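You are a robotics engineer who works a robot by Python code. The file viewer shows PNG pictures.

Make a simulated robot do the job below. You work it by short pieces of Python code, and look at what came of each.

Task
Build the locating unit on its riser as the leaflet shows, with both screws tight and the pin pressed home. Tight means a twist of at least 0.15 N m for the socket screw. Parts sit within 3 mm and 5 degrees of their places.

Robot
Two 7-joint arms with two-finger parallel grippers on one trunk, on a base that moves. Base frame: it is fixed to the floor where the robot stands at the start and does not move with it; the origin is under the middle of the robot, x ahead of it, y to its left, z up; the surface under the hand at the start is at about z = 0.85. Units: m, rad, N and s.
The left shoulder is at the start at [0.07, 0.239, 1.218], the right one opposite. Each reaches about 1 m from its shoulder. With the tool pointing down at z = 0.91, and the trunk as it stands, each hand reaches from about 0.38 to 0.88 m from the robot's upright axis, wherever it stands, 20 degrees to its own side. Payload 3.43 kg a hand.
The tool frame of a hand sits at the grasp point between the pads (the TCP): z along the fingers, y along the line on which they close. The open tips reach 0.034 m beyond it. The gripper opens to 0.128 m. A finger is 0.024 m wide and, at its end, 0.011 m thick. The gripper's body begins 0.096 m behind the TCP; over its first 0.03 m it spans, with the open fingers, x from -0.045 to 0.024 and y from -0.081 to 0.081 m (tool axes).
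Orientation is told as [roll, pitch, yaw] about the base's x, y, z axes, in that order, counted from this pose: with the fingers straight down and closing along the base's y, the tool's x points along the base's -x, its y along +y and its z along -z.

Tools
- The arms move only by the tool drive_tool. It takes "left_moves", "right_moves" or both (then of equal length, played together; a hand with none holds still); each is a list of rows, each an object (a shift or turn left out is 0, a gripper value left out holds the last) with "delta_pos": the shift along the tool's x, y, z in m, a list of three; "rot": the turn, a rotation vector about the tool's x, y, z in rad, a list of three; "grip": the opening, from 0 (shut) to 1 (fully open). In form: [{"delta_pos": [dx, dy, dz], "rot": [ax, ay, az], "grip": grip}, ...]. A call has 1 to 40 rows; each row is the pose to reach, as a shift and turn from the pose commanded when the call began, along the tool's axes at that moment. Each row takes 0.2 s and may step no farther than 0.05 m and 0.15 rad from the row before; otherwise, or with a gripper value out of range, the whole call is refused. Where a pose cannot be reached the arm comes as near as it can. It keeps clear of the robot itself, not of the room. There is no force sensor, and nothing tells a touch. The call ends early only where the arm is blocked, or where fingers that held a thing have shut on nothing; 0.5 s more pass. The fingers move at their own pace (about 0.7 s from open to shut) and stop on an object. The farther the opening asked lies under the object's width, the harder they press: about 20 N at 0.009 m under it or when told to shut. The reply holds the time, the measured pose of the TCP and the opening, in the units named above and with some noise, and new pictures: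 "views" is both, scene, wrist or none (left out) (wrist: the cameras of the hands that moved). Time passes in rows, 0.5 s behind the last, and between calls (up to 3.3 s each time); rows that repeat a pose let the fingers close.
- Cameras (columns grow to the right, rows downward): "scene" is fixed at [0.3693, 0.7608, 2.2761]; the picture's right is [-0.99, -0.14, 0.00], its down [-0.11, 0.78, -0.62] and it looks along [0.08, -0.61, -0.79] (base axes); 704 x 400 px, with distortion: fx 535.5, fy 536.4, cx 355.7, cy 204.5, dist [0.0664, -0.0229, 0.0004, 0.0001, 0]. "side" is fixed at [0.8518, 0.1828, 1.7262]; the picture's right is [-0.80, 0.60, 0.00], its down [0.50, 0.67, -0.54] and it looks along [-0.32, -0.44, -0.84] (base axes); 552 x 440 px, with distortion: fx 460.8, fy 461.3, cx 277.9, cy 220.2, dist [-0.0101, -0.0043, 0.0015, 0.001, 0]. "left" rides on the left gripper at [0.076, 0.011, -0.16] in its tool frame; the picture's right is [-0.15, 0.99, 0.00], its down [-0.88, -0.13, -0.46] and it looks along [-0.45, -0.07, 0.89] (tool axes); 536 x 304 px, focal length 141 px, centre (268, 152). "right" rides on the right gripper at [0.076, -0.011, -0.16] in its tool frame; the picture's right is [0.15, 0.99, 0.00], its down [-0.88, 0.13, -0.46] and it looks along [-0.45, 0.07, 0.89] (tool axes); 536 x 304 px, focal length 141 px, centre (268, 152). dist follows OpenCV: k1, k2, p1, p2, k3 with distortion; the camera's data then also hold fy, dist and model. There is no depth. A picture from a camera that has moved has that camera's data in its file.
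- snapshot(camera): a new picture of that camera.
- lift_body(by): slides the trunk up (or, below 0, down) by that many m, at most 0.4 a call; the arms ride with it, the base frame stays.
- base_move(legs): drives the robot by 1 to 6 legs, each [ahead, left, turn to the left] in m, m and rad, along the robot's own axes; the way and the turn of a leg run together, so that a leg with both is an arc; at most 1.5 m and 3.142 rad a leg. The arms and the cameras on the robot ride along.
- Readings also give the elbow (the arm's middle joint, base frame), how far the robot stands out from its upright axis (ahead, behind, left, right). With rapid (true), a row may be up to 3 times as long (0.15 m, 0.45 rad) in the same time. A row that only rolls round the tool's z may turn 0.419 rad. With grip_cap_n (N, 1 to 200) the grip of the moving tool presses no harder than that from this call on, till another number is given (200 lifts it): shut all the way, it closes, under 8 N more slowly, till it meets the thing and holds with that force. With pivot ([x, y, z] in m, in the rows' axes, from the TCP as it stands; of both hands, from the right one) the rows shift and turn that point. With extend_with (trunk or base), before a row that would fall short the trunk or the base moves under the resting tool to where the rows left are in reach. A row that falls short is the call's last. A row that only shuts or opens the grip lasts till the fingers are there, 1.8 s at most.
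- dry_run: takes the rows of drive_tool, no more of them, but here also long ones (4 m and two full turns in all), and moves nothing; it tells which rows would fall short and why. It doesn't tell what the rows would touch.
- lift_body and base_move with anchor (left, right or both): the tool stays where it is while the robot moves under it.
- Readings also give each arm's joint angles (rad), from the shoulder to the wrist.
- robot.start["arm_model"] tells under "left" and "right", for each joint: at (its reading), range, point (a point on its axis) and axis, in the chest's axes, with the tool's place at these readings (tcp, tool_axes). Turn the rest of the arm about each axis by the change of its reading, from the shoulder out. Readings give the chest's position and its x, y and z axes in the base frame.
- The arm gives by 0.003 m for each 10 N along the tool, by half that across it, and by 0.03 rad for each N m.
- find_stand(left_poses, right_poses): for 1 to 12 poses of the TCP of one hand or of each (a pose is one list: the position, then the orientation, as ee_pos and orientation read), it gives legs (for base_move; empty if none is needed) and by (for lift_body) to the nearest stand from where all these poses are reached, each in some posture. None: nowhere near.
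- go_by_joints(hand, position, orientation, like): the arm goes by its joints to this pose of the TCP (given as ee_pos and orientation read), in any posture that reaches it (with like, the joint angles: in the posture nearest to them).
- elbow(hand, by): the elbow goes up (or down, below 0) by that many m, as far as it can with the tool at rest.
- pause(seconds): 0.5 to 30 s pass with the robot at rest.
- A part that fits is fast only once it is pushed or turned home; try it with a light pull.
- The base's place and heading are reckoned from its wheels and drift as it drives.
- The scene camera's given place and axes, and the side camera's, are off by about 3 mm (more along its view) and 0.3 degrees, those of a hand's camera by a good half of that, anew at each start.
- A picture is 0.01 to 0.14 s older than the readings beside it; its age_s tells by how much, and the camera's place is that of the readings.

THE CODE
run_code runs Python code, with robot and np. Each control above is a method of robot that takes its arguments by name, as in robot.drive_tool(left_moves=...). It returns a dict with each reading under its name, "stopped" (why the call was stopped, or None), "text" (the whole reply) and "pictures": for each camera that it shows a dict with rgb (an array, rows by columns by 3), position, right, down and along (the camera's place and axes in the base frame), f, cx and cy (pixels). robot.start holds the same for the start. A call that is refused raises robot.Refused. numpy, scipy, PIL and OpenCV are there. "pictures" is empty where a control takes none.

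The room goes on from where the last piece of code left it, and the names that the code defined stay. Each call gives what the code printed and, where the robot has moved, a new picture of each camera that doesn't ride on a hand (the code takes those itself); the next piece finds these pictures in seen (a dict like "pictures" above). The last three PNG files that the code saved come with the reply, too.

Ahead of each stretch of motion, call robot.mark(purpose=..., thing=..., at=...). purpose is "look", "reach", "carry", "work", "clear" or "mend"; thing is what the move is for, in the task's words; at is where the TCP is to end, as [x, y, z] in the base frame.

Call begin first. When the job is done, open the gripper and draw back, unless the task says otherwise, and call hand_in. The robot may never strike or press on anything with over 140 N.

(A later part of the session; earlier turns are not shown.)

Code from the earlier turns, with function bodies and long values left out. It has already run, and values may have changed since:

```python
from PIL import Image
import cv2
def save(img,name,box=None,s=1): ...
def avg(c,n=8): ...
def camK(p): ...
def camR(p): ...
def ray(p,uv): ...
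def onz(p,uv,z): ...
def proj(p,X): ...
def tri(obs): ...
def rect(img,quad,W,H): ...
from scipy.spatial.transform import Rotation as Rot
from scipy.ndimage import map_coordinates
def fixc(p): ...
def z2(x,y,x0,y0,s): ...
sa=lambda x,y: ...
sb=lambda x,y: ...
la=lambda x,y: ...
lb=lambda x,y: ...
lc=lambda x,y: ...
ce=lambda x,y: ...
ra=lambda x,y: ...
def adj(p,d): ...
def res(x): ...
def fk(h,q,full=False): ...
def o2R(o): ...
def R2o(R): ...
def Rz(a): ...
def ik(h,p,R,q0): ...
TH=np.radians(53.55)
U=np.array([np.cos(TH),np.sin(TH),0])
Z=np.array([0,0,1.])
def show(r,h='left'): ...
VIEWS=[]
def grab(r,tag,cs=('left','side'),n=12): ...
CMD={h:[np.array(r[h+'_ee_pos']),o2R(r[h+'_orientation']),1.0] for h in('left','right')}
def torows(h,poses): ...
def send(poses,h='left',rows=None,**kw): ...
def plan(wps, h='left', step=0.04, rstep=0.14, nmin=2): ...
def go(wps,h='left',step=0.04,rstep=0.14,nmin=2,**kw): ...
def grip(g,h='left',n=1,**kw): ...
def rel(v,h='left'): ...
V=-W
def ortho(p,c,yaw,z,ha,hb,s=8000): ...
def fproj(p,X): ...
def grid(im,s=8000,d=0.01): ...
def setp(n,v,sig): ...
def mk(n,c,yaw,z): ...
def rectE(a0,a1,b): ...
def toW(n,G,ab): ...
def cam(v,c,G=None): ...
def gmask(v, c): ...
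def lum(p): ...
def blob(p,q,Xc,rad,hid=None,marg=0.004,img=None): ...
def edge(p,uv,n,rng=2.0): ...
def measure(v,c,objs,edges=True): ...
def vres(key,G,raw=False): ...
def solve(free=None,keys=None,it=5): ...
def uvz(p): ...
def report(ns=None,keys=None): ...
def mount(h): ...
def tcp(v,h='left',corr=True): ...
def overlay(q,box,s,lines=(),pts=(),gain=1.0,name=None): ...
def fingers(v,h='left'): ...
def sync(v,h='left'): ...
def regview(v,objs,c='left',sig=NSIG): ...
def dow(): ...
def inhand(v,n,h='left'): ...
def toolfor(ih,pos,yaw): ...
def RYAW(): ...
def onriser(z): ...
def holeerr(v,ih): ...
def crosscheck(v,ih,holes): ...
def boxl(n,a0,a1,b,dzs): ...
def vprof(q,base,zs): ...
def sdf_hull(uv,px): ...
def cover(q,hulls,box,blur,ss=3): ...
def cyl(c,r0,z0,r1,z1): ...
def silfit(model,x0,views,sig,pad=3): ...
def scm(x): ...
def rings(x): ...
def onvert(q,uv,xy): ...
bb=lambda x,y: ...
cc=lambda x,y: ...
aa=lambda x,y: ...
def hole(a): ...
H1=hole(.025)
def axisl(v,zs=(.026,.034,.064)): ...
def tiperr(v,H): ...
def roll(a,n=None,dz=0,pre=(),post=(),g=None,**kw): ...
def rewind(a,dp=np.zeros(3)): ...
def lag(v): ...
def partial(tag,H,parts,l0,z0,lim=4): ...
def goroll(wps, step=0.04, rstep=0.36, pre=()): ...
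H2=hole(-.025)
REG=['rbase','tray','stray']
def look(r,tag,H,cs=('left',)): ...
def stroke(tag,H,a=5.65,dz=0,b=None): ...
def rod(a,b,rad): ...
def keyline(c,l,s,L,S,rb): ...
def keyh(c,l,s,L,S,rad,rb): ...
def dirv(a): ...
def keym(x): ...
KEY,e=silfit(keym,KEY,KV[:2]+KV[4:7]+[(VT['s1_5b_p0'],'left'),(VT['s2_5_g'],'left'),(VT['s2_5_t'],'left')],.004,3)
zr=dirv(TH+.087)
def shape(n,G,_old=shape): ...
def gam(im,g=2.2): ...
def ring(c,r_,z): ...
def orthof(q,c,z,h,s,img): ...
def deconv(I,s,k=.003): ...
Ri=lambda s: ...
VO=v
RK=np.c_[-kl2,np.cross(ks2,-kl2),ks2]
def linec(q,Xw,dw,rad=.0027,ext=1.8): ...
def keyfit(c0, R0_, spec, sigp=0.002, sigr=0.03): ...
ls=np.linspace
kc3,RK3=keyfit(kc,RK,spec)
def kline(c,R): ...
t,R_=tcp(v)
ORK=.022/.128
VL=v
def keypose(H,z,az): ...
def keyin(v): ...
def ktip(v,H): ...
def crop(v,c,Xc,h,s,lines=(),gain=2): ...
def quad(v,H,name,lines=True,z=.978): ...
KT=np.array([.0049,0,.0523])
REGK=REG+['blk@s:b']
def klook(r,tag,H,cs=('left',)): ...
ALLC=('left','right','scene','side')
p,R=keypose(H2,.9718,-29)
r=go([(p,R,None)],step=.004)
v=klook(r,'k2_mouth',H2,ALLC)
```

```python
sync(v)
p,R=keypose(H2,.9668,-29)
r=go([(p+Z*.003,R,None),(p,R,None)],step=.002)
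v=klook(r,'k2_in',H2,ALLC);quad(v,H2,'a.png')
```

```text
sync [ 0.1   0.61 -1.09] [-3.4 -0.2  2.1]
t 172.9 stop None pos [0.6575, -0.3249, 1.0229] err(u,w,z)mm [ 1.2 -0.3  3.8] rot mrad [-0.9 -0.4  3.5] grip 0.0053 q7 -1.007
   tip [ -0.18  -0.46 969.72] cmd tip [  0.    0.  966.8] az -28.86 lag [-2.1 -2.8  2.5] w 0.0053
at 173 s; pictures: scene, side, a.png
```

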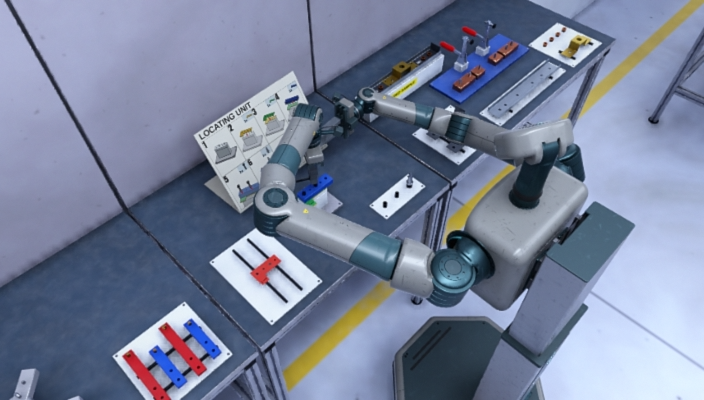

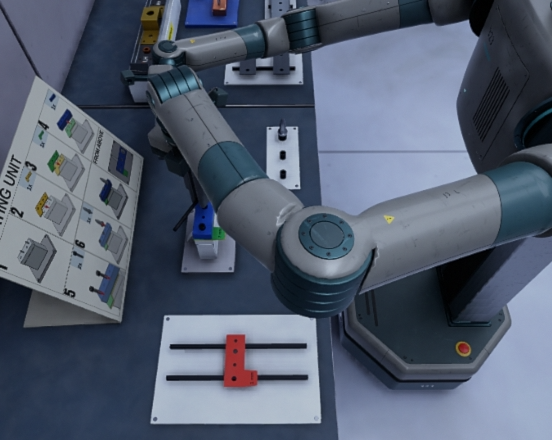

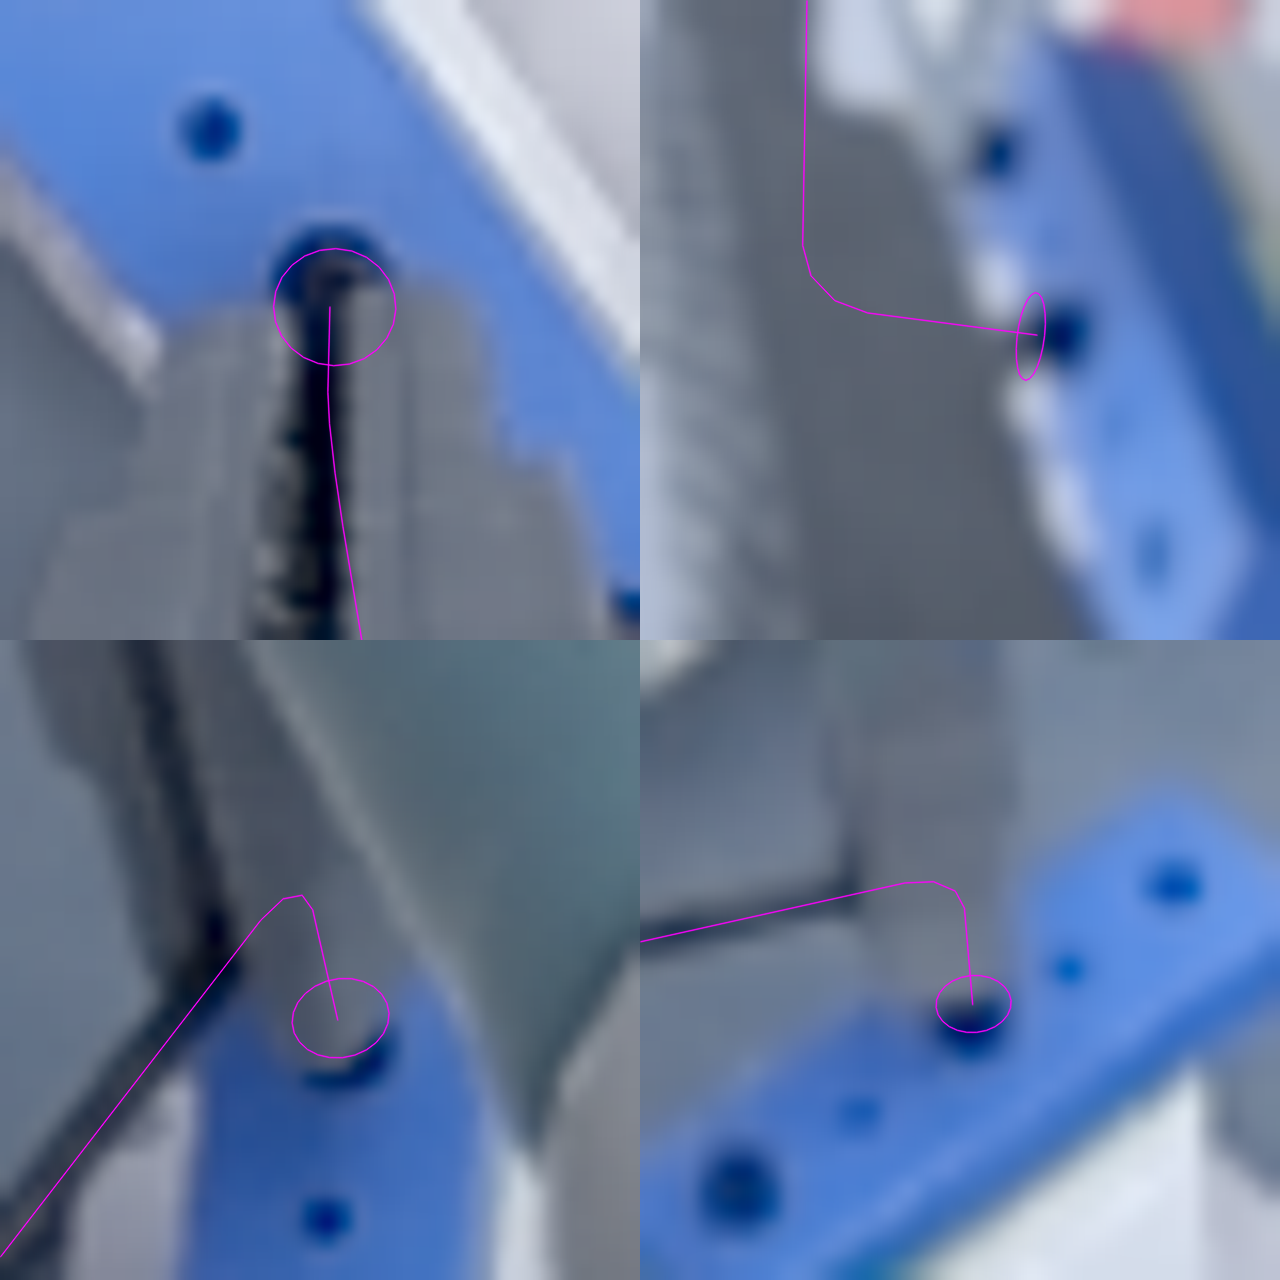

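```python
robot.mark(purpose='work',thing='second screw',at=p.tolist())
AZ=-29.;OFF=.0004*V+.0001*U
def kturn(H,z,az1,n=2,off=None):
    global AZ
    ps=[(*keypose(H+(OFF if off is None else off),z,a),0.) for a in np.linspace(AZ,az1,n+1)[1:]];AZ=az1
    return send(ps)
for i in range(3):
    r=kturn(H2,.9670,AZ-9,3);v=klook(r,'k2_s%d'%i,H2)
    if v['e'][2]<.9688 or r['left_grip_width']>.0059:break
v=klook(r,'k2_s',H2,ALLC);quad(v,H2,'a.png')
```

```text
t 173.9 stop None pos [0.6576, -0.3254, 1.0225] err(u,w,z)mm [ 1.1 -0.2  3.2] rot mrad [-4.7 -5.5 12.6] grip 0.0054 q7 -1.154
   tip [  0.09  -0.44 969.25] cmd tip [  0.1   0.4 967. ] az -37.25 lag [-3.  -5.3 13.1] w 0.0054
t 174.9 stop None pos [0.6592, -0.3272, 1.0213] err(u,w,z)mm [1.2 1.6 2. ] rot mrad [-0.6 -3.1  9.7] grip 0.0058 q7 -1.314
   tip [  0.28  -0.69 969.04] cmd tip [  0.1   0.4 967. ] az -46.3 lag [-1.1 -4.  12.2] w 0.0058
t 175.9 stop None pos [0.6582, -0.3289, 1.0219] err(u,w,z)mm [-0.2  1.3  2.6] rot mrad [-1.1 -2.  16.8] grip 0.0068 q7 -1.468
   tip [ -0.21  -0.85 968.52] cmd tip [  0.1   0.4 967. ] az -55.11 lag [ 0.2 -2.2 15.5] w 0.0068
   tip [ -0.21  -0.85 968.52] cmd tip [  0.1   0.4 967. ] az -55.11 lag [ 0.2 -2.2 15.5] w 0.0068
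at 176 s; pictures: scene, side, a.png
```

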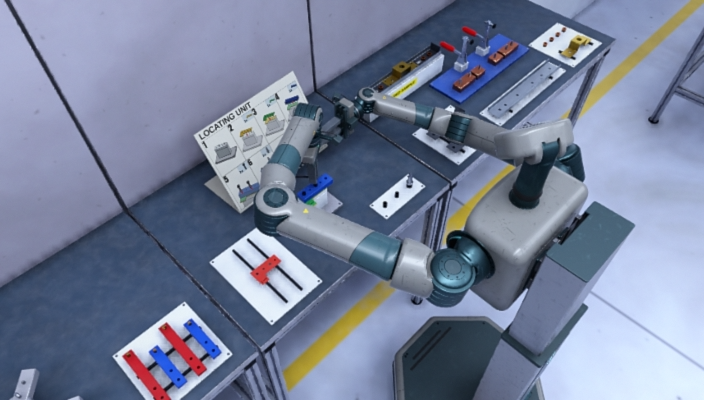

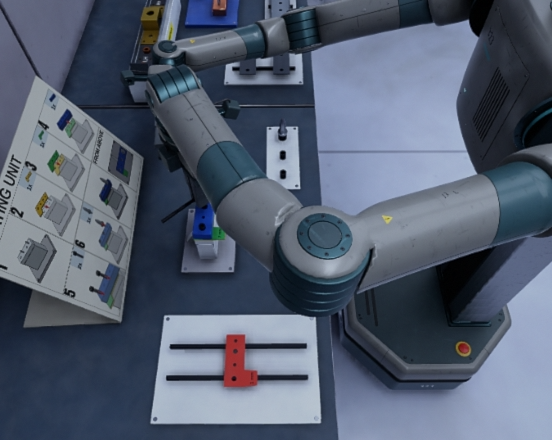

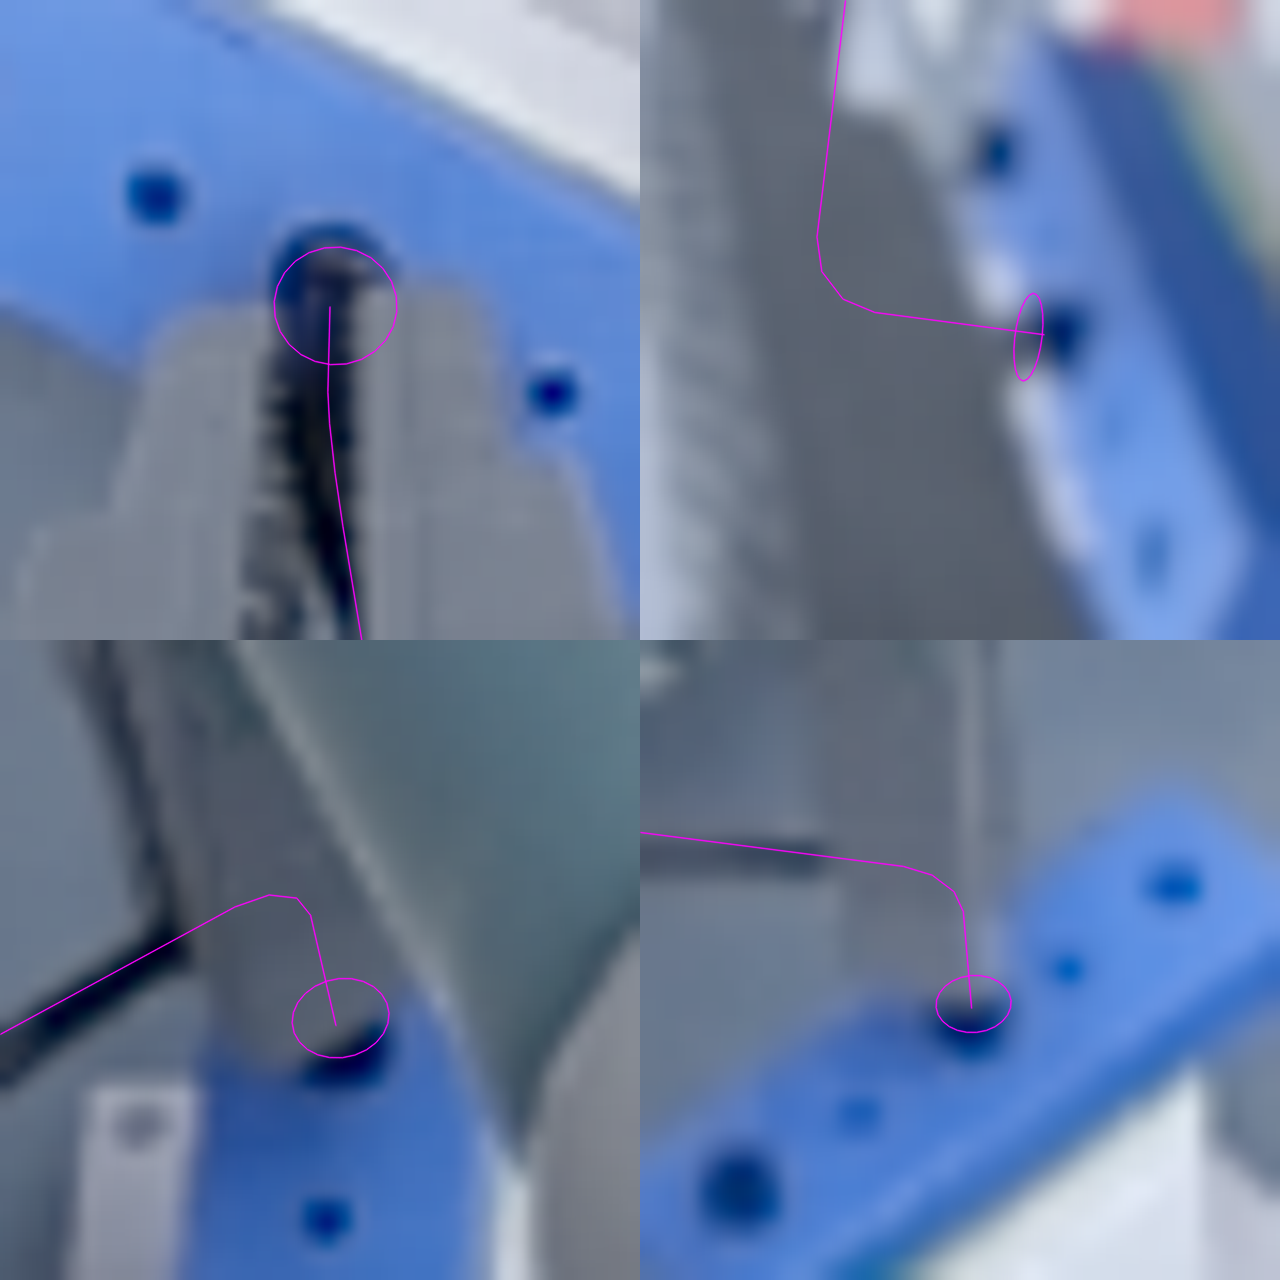

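```python
def keypose_fit(v):
    t,R=tcp(v);c0=t+R@(KT-[0,0,KEY[5]]);best=None
    qs=[cam(v,'side'),cam(v,'scene')];S=ls(.03,.085,12)
    for a in np.radians(np.arange(-4,12,.25)):
        for b in np.radians(np.arange(-6,6,.25)):
            Rk=Rz(a)@R@Rot.from_rotvec([0,b,0]).as_matrix();Xw=c0-S[:,None]*Rk[:,0]
            sc=sum(map_coordinates(q.setdefault('L',None) if q.get('L') is not None else q.__setitem__('L',lum(q)) or q['L'],fproj(q,Xw).T[::-1],order=1).mean() for q in qs)
            if best is None or sc<best[0]:best=(sc,np.degrees(a),np.degrees(b))
    print('   key az',round(np.degrees(R2o(R)[2]-TH)+best[1],2),'behind hand',best[1],'pitch',best[2]);return best
VT={x['tag']:x for x in VIEWS}
keypose_fit(VT['k2_mouth']);keypose_fit(VT['k2_in']);keypose_fit(v)
OFF=-.0003*V
r=kturn(H2,.9670,AZ-3,2);v=klook(r,'k2_tight',H2,ALLC);keypose_fit(v);quad(v,H2,'a.png')
```

```text
key az -24.13 behind hand 4.75 pitch -6.000000000000001
   key az -24.11 behind hand 4.75 pitch -6.000000000000001
   key az -54.61 behind hand 0.5 pitch 5.75
t 176.9 stop None pos [0.6579, -0.3302, 1.0216] err(u,w,z)mm [-1.1  1.   2.3] rot mrad [ 3.  -0.3 11.1] grip 0.0072 q7 -1.529
   tip [ -1.09  -1.68 968.26] cmd tip [  0.   -0.3 967. ] az -58.42 lag [ 1.1 -1.3 10.2] w 0.0072
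   key az -55.92 behind hand 2.5 pitch 5.75
at 177 s; pictures: scene, side, a.png
```

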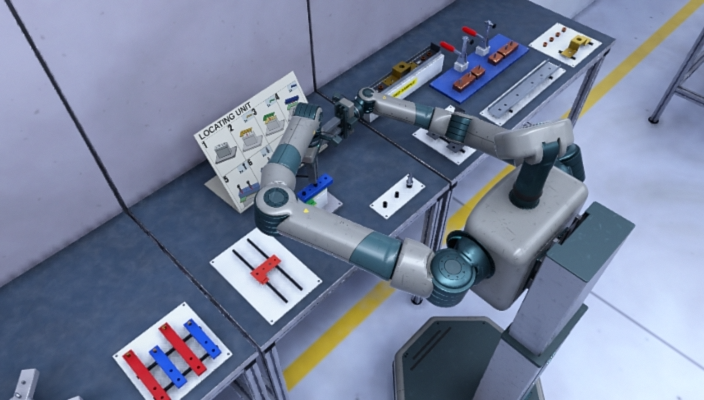

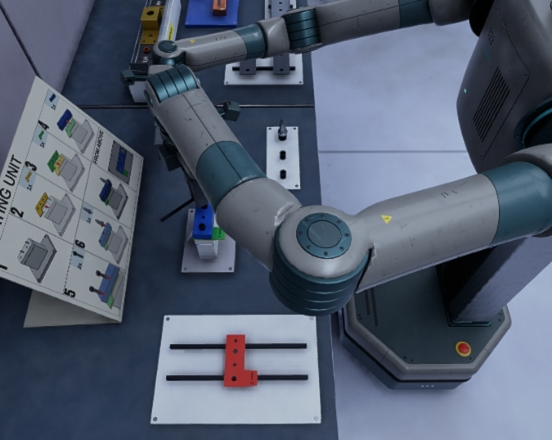

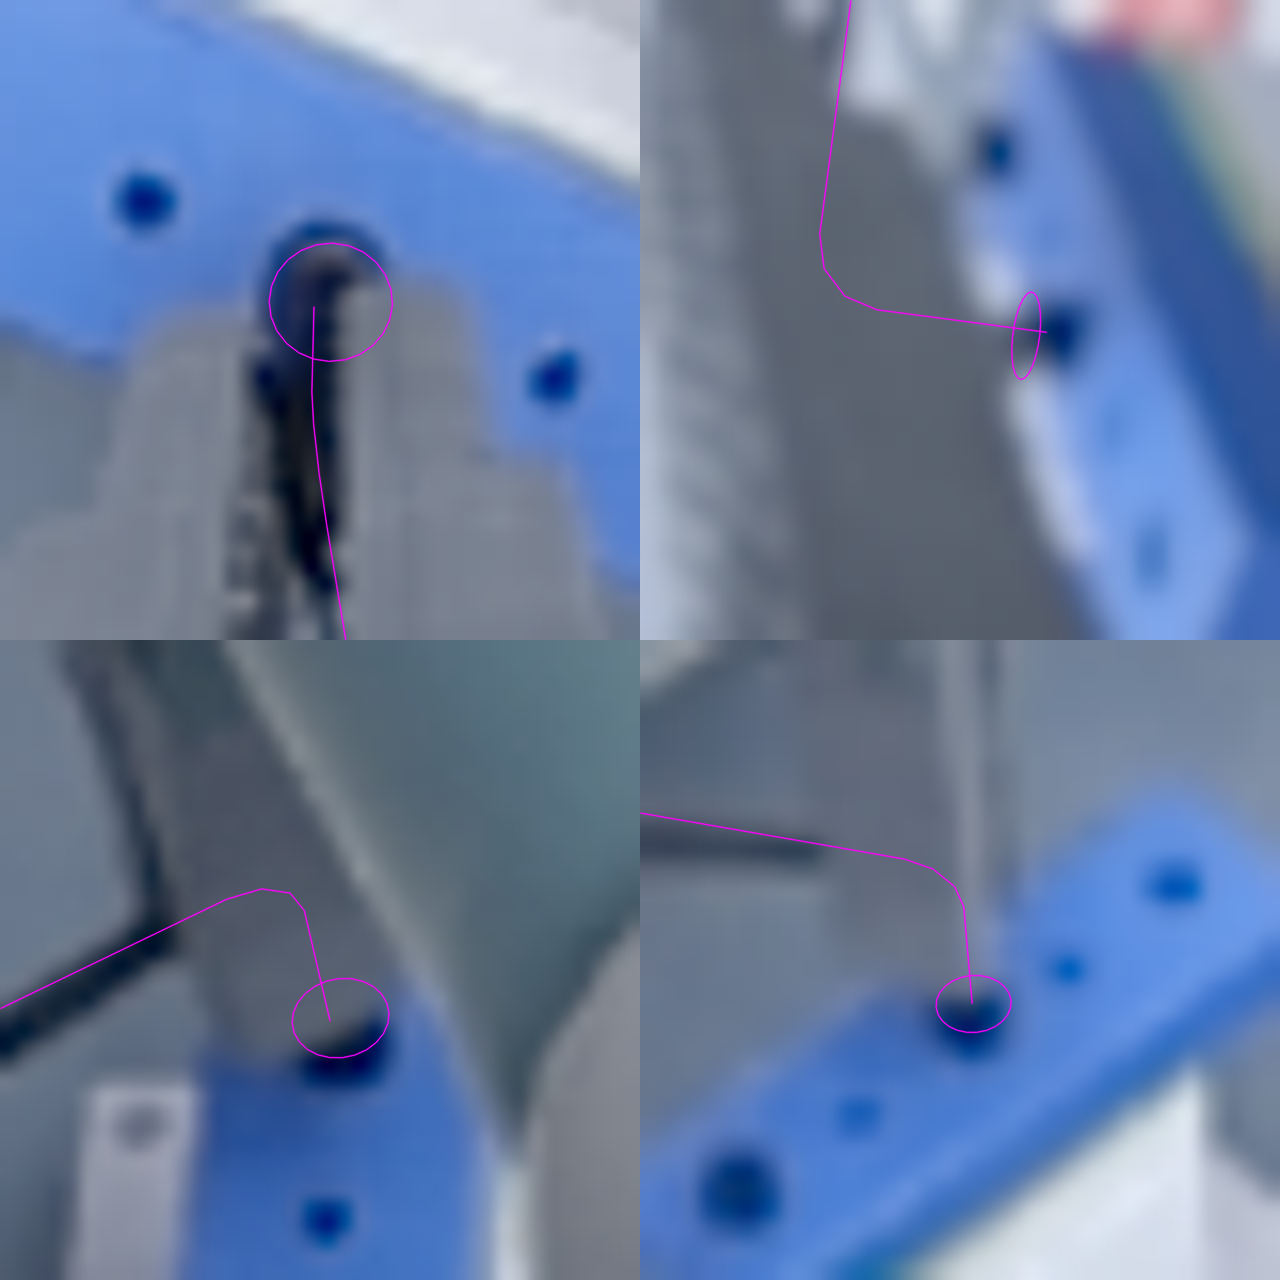

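```python
VTIGHT2=v
OFF=.0006*V+.0004*U
r=kturn(H2,.9680,AZ+8,2);v=klook(r,'k2_relax',H2,ALLC);quad(v,H2,'a.png')
overlay(cam(v,'side'),(150,170,230,245),12,[keyin(v)],gain=1.8,name='b.png')
overlay(cam(VTIGHT2,'side'),(150,170,230,245),12,[keyin(v)],gain=1.8,name='c.png');
```

```text
t 177.6 stop None pos [0.6582, -0.3281, 1.0221] err(u,w,z)mm [-0.2  1.3  1.8] rot mrad [-2.9 -3.1 -4.5] grip 0.0056 q7 -1.398
   tip [ -0.51  -0.81 968.94] cmd tip [  0.4   0.6 968. ] az -51.17 lag [-2.5 -2.  -2.9] w 0.0056
at 178 s; pictures: scene, side, a.png, b.png, c.png
```

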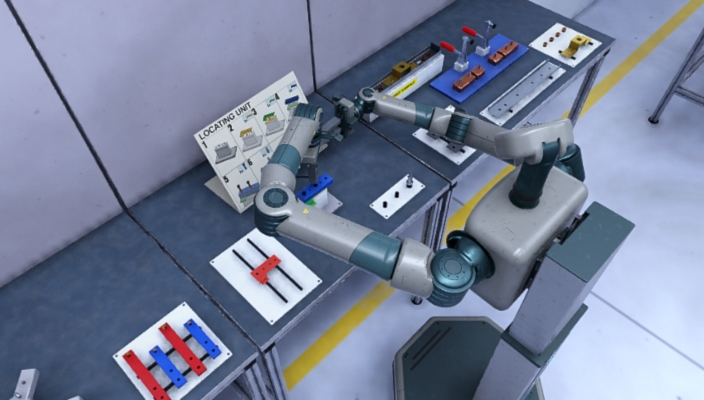

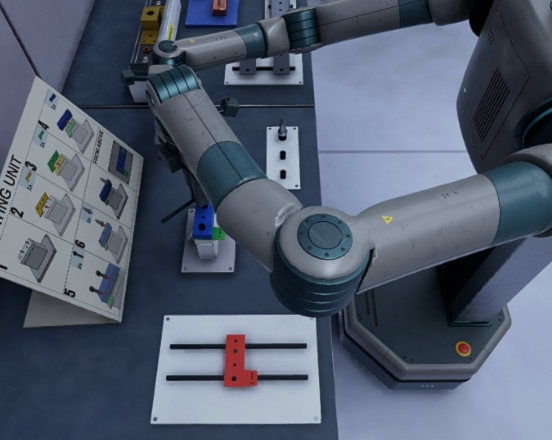

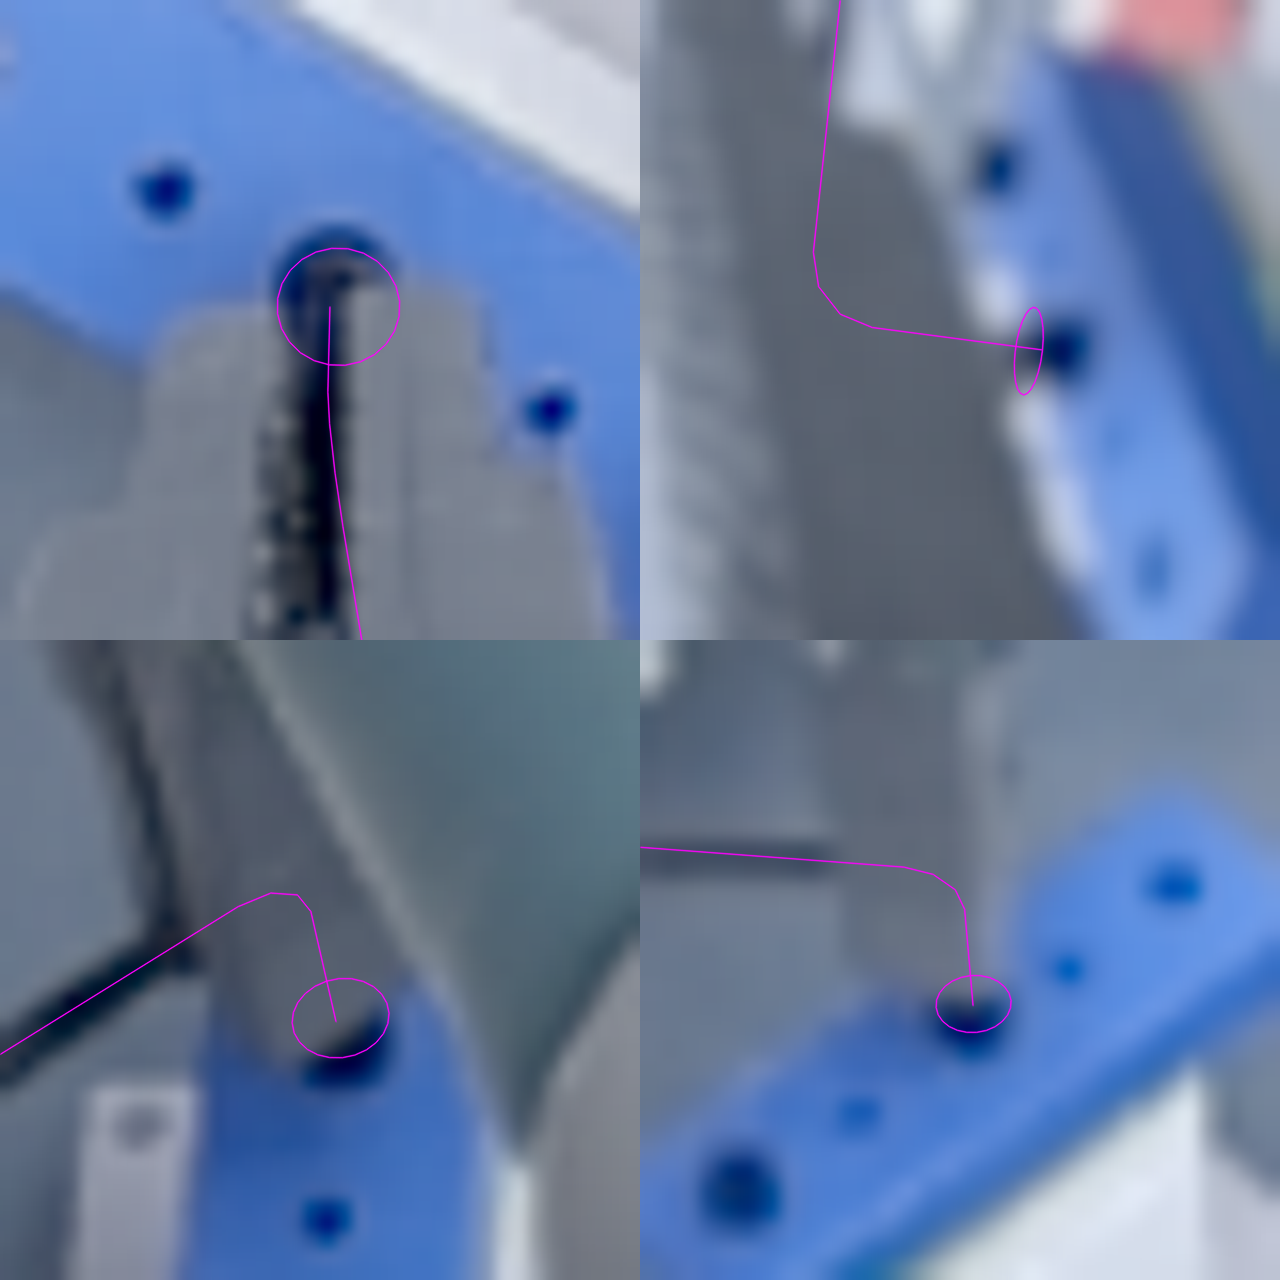

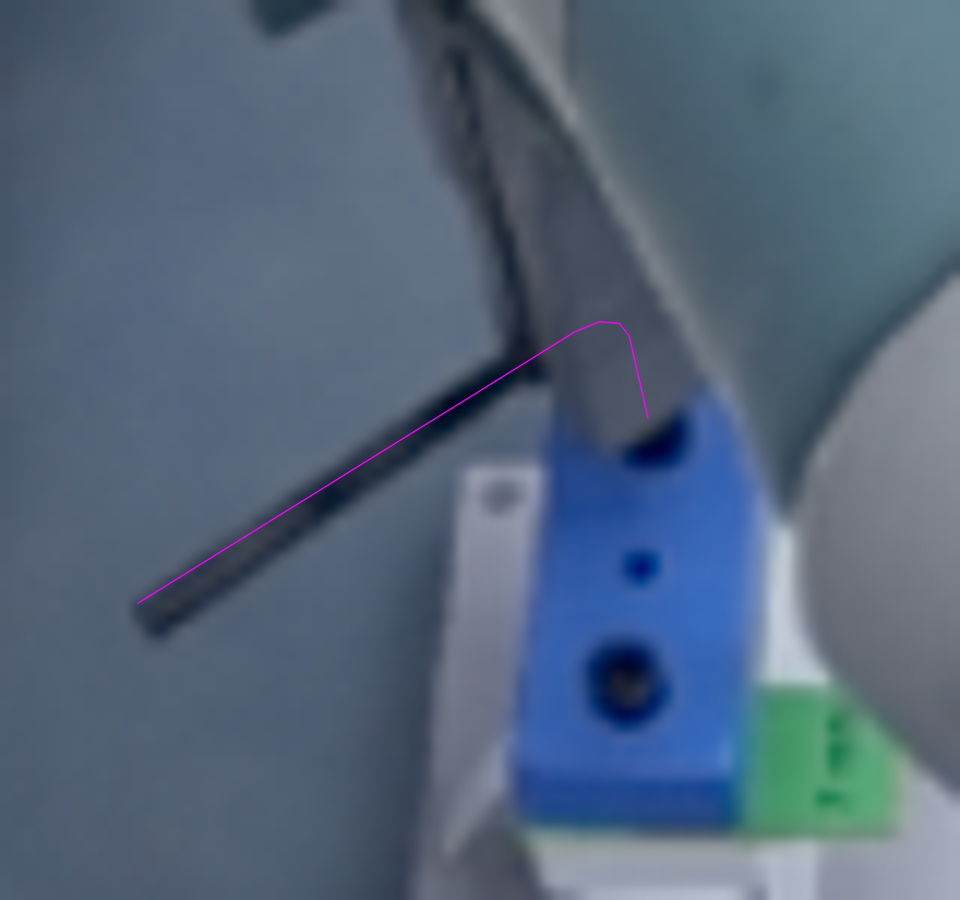

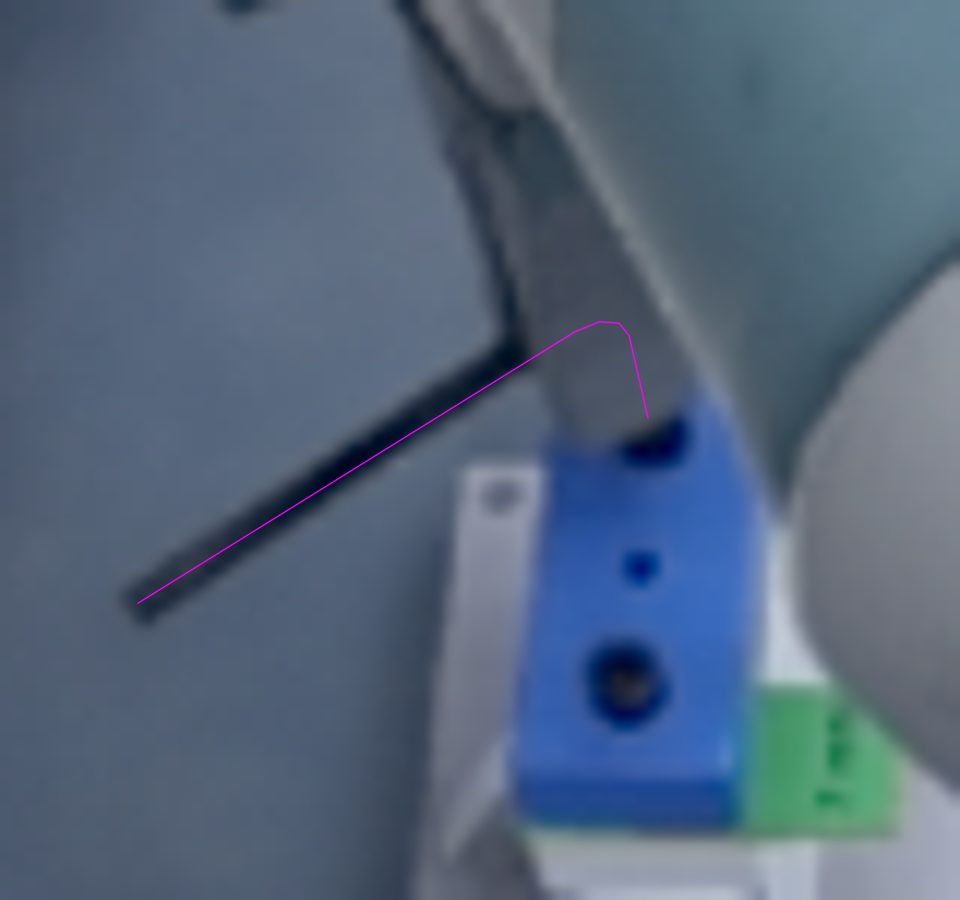

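```python
p1,R1=keypose(H1,.9750,-8)
robot.mark(purpose='carry',thing='hex key',at=(p1-Z*.006).tolist())
p0,R0c=keypose(H2,.9690,AZ+.5)
r=go([(p0,R0c,None),(p0+Z*.009,R0c,None)],step=.005)
v=klook(r,'k2_out',H2,ALLC);quad(v,H2,'b.png');VOUT=v
assert r['left_grip_width']>.004
sync(v)
r=go([(p1+Z*.004-.005*U,R1,None),(p1,R1,None)],step=.012);AZ=-8.
v=klook(r,'k1_hover',H1,ALLC);quad(v,H1,'a.png')
save(v['right']['rgb'],'c.png',(220,120,360,220),9)
```

```text
t 178.7 stop None pos [0.6572, -0.3276, 1.0279] err(u,w,z)mm [-0.  -0.4 -2.4] rot mrad [-3.  -0.2  3.8] grip 0.0058 q7 -1.379
   tip [ -0.25  -0.39 974.79] cmd tip [  0.   0. 978.] az -50.15 lag [-3.9 -0.9  6.2] w 0.0058
sync [-0.08 -0.21 -3.2 ] [-3.9 -0.9  6.2]
t 181.1 stop None pos [0.687, -0.2853, 1.0315] err(u,w,z)mm [0.3 1.2 4.2] rot mrad [  0.7   7.8 -10. ] grip 0.0055 q7 -0.726
   tip [ -0.24  -0.32 978.97] cmd tip [ -0.   0. 975.] az -8.59 lag [  2.2   6.2 -10.4] w 0.0055
at 181 s; pictures: scene, side, b.png, a.png, c.png
```

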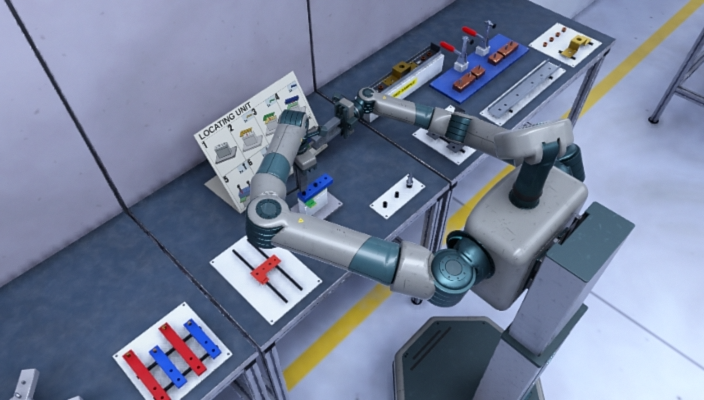

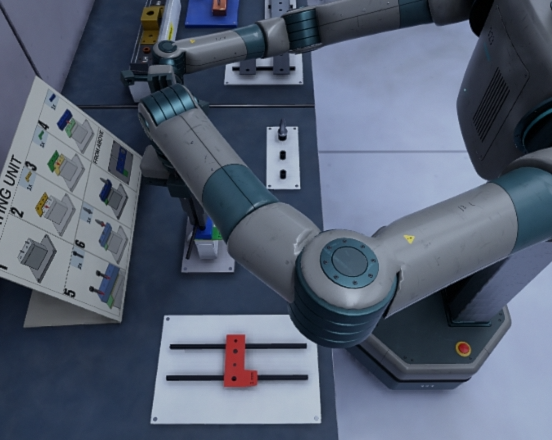

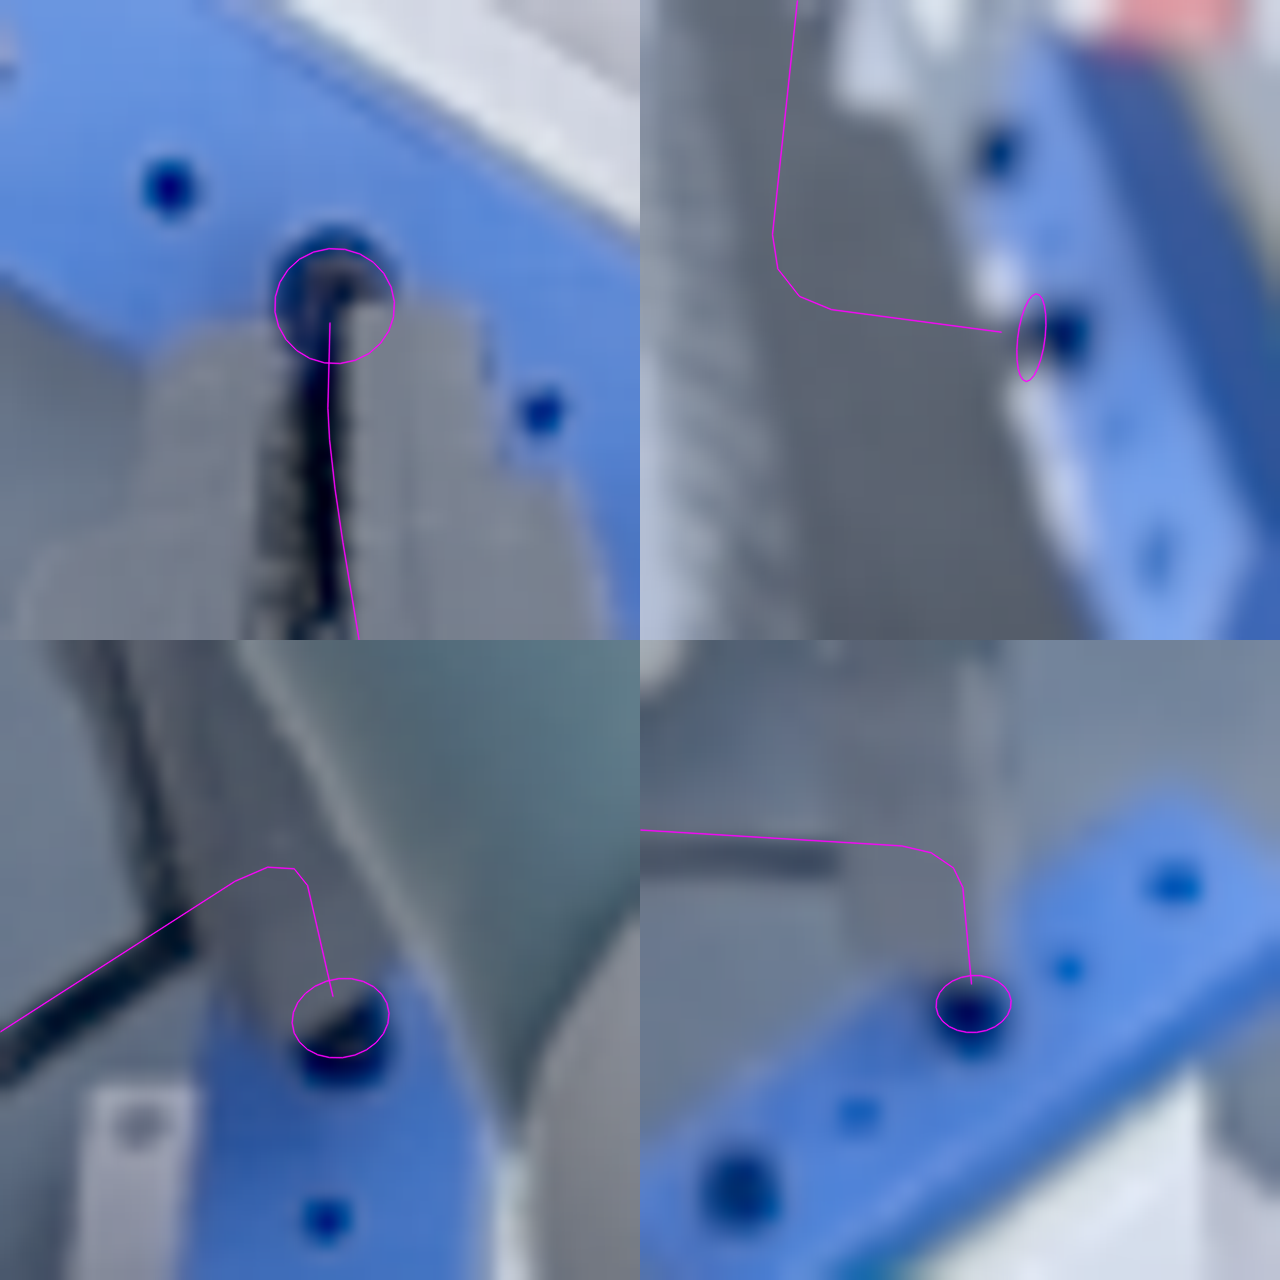

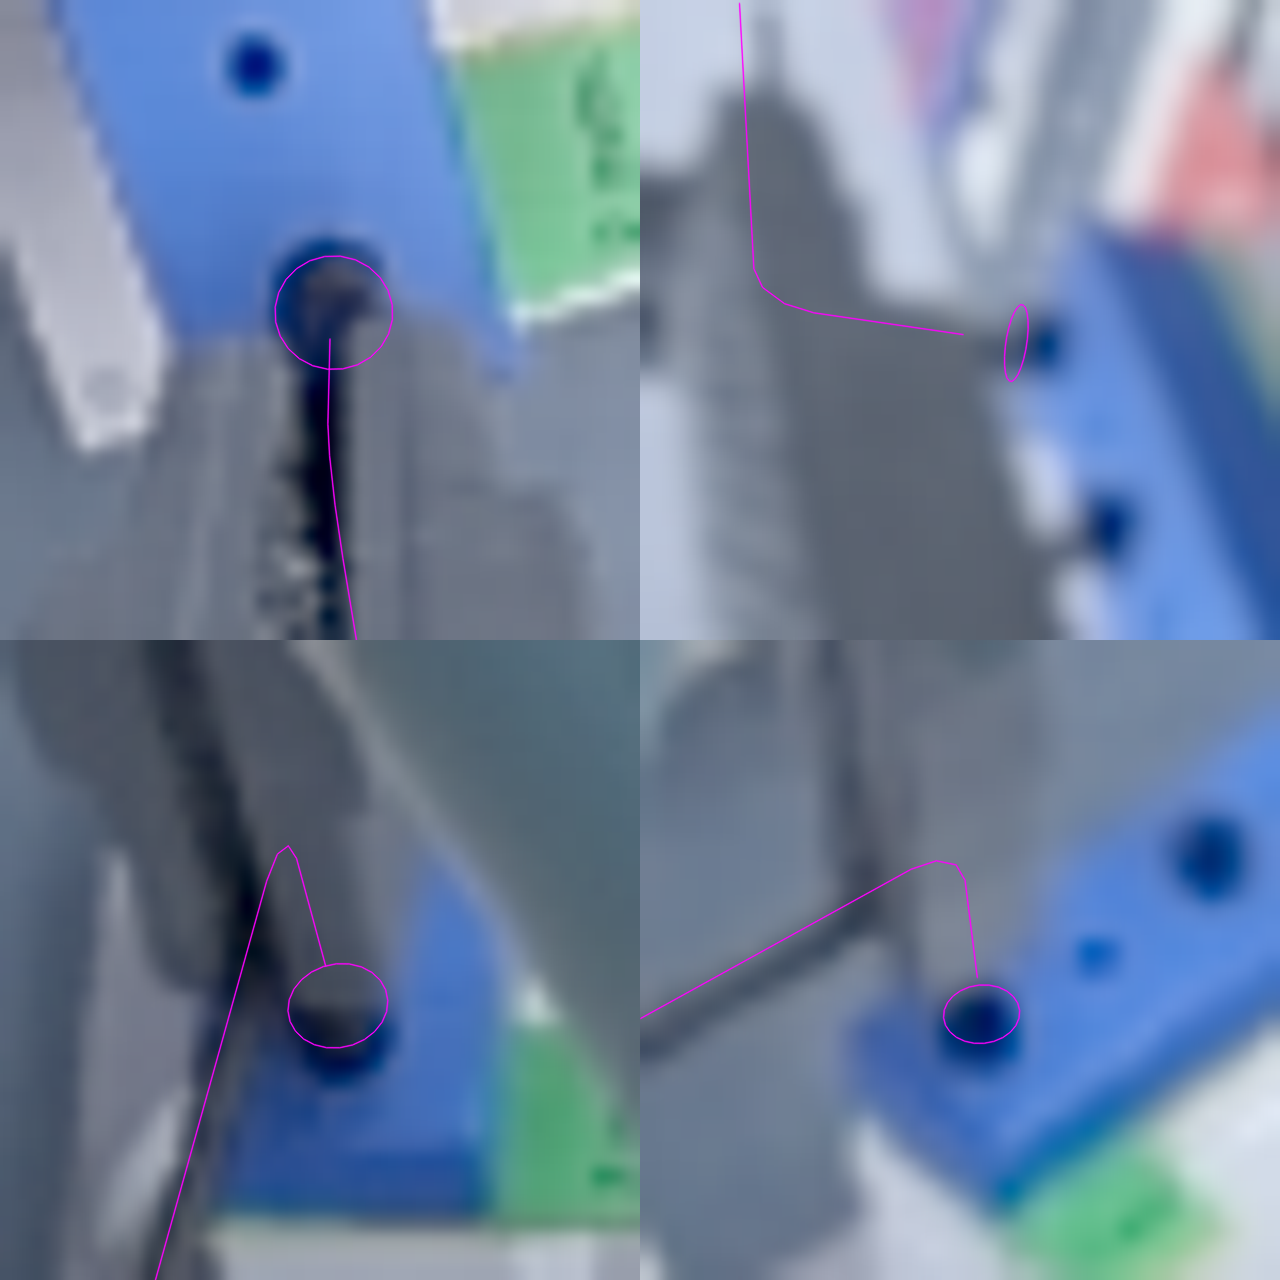

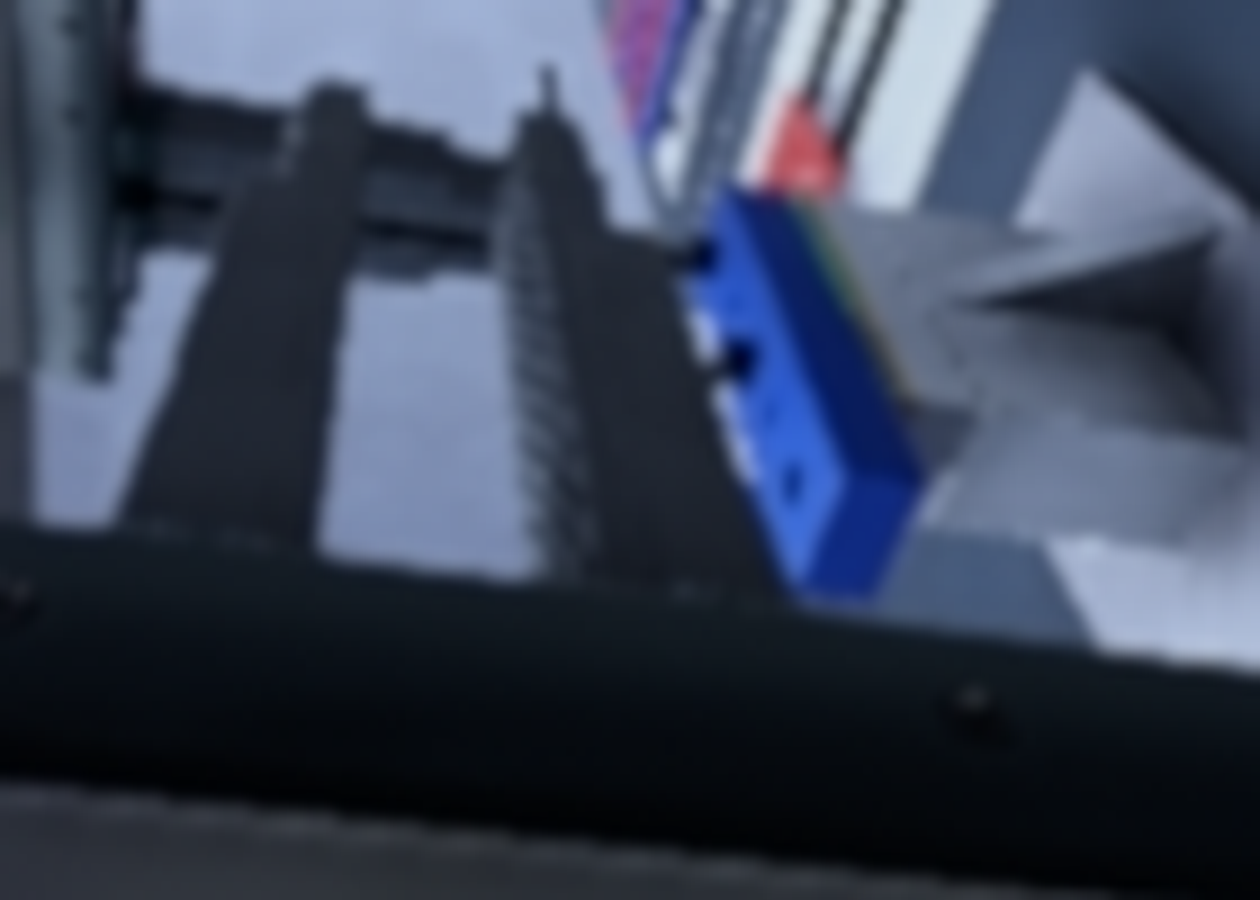

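```python
def keyinhand(v,cs=('side','scene'),z0=.0196,show=None):
    t,R=tcp(v);out=[];ims=[]
    for c in cs:
        q=cam(v,c);I=lum(q);xs=np.arange(-.1,.02,.00025);zs=np.arange(0,.07,.00025)
        XX,ZZ=np.meshgrid(xs,zs);uv=fproj(q,np.c_[XX.ravel(),0*XX.ravel(),ZZ.ravel()]@R.T+t)
        O=map_coordinates(I,[uv[:,1],uv[:,0]],order=3).reshape(XX.shape);ims.append(O)
        zc=[];X_=ls(-.078,-.032,14)
        for x in X_:
            z=z0
            for it in range(2):
                Xw=t+R@[x,0,z];n,o=linec(q,Xw,R[:,0]);a,b=fproj(q,[Xw,Xw+R[:,2]*.001])@n;z+=(o-a)/(b-a)*.001
            zc.append(z)
        k=np.polyfit(X_,zc,1);xe=np.arange(-.1,-.072,.0002);uv=fproj(q,np.c_[xe,0*xe,np.polyval(k,xe)]@R.T+t);pr=map_coordinates(I,[uv[:,1],uv[:,0]],order=3)
        mid=(pr[:15].mean()+pr[-15:].mean())/2;end=xe[np.argmax(pr<mid)]
        print(v['tag'],c,'z at x=-55',round(np.polyval(k,-.055)*1e3,2),'z at 5',round(np.polyval(k,.005)*1e3,2),'slope deg',round(np.degrees(k[0]),2),'end x',round(end*1e3,2),'rms',round(np.std(zc-np.polyval(k,X_))*1e3,2))
    return np.vstack(ims)
VT={x['tag']:x for x in VIEWS}
ims=[keyinhand(VT['k2_hover']),keyinhand(VT['k2_mouth']),keyinhand(VT['key_left'],('side',)),keyinhand(v,z0=.027)]
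im=cv2.resize(np.clip(np.hstack([ims[0],ims[-1]])*2.2,0,255).astype(np.uint8),None,fx=1.5,fy=1.5);Image.fromarray(im).save('a.png')
Image.fromarray(np.hstack([overlay(cam(x,'left'),(255,115,280,150),20,gain=2.6) for x in(VT['k2_hover'],VT['k2_mouth'],v)])).save('b.png')
overlay(cam(v,'side'),(160,180,235,260),12,[keyin(v)],gain=1.8,name='c.png');
```

```text
k2_hover side z at x=-55 18.99 z at 5 18.67 slope deg -0.3 end x -87.8 rms 1.37
k2_hover scene z at x=-55 22.79 z at 5 12.71 slope deg -9.62 end x -82.6 rms 4.45
k2_mouth side z at x=-55 18.93 z at 5 20.19 slope deg 1.2 end x -88.8 rms 2.34
k2_mouth scene z at x=-55 21.23 z at 5 15.64 slope deg -5.33 end x -88.2 rms 3.44
key_left side z at x=-55 19.41 z at 5 18.07 slope deg -1.28 end x -98.0 rms 0.11
k1_hover side z at x=-55 22.79 z at 5 23.13 slope deg 0.33 end x -88.4 rms 1.97
k1_hover scene z at x=-55 28.9 z at 5 19.22 slope deg -9.25 end x -100.0 rms 5.11
at 181 s; pictures: a.png, b.png, c.png
```

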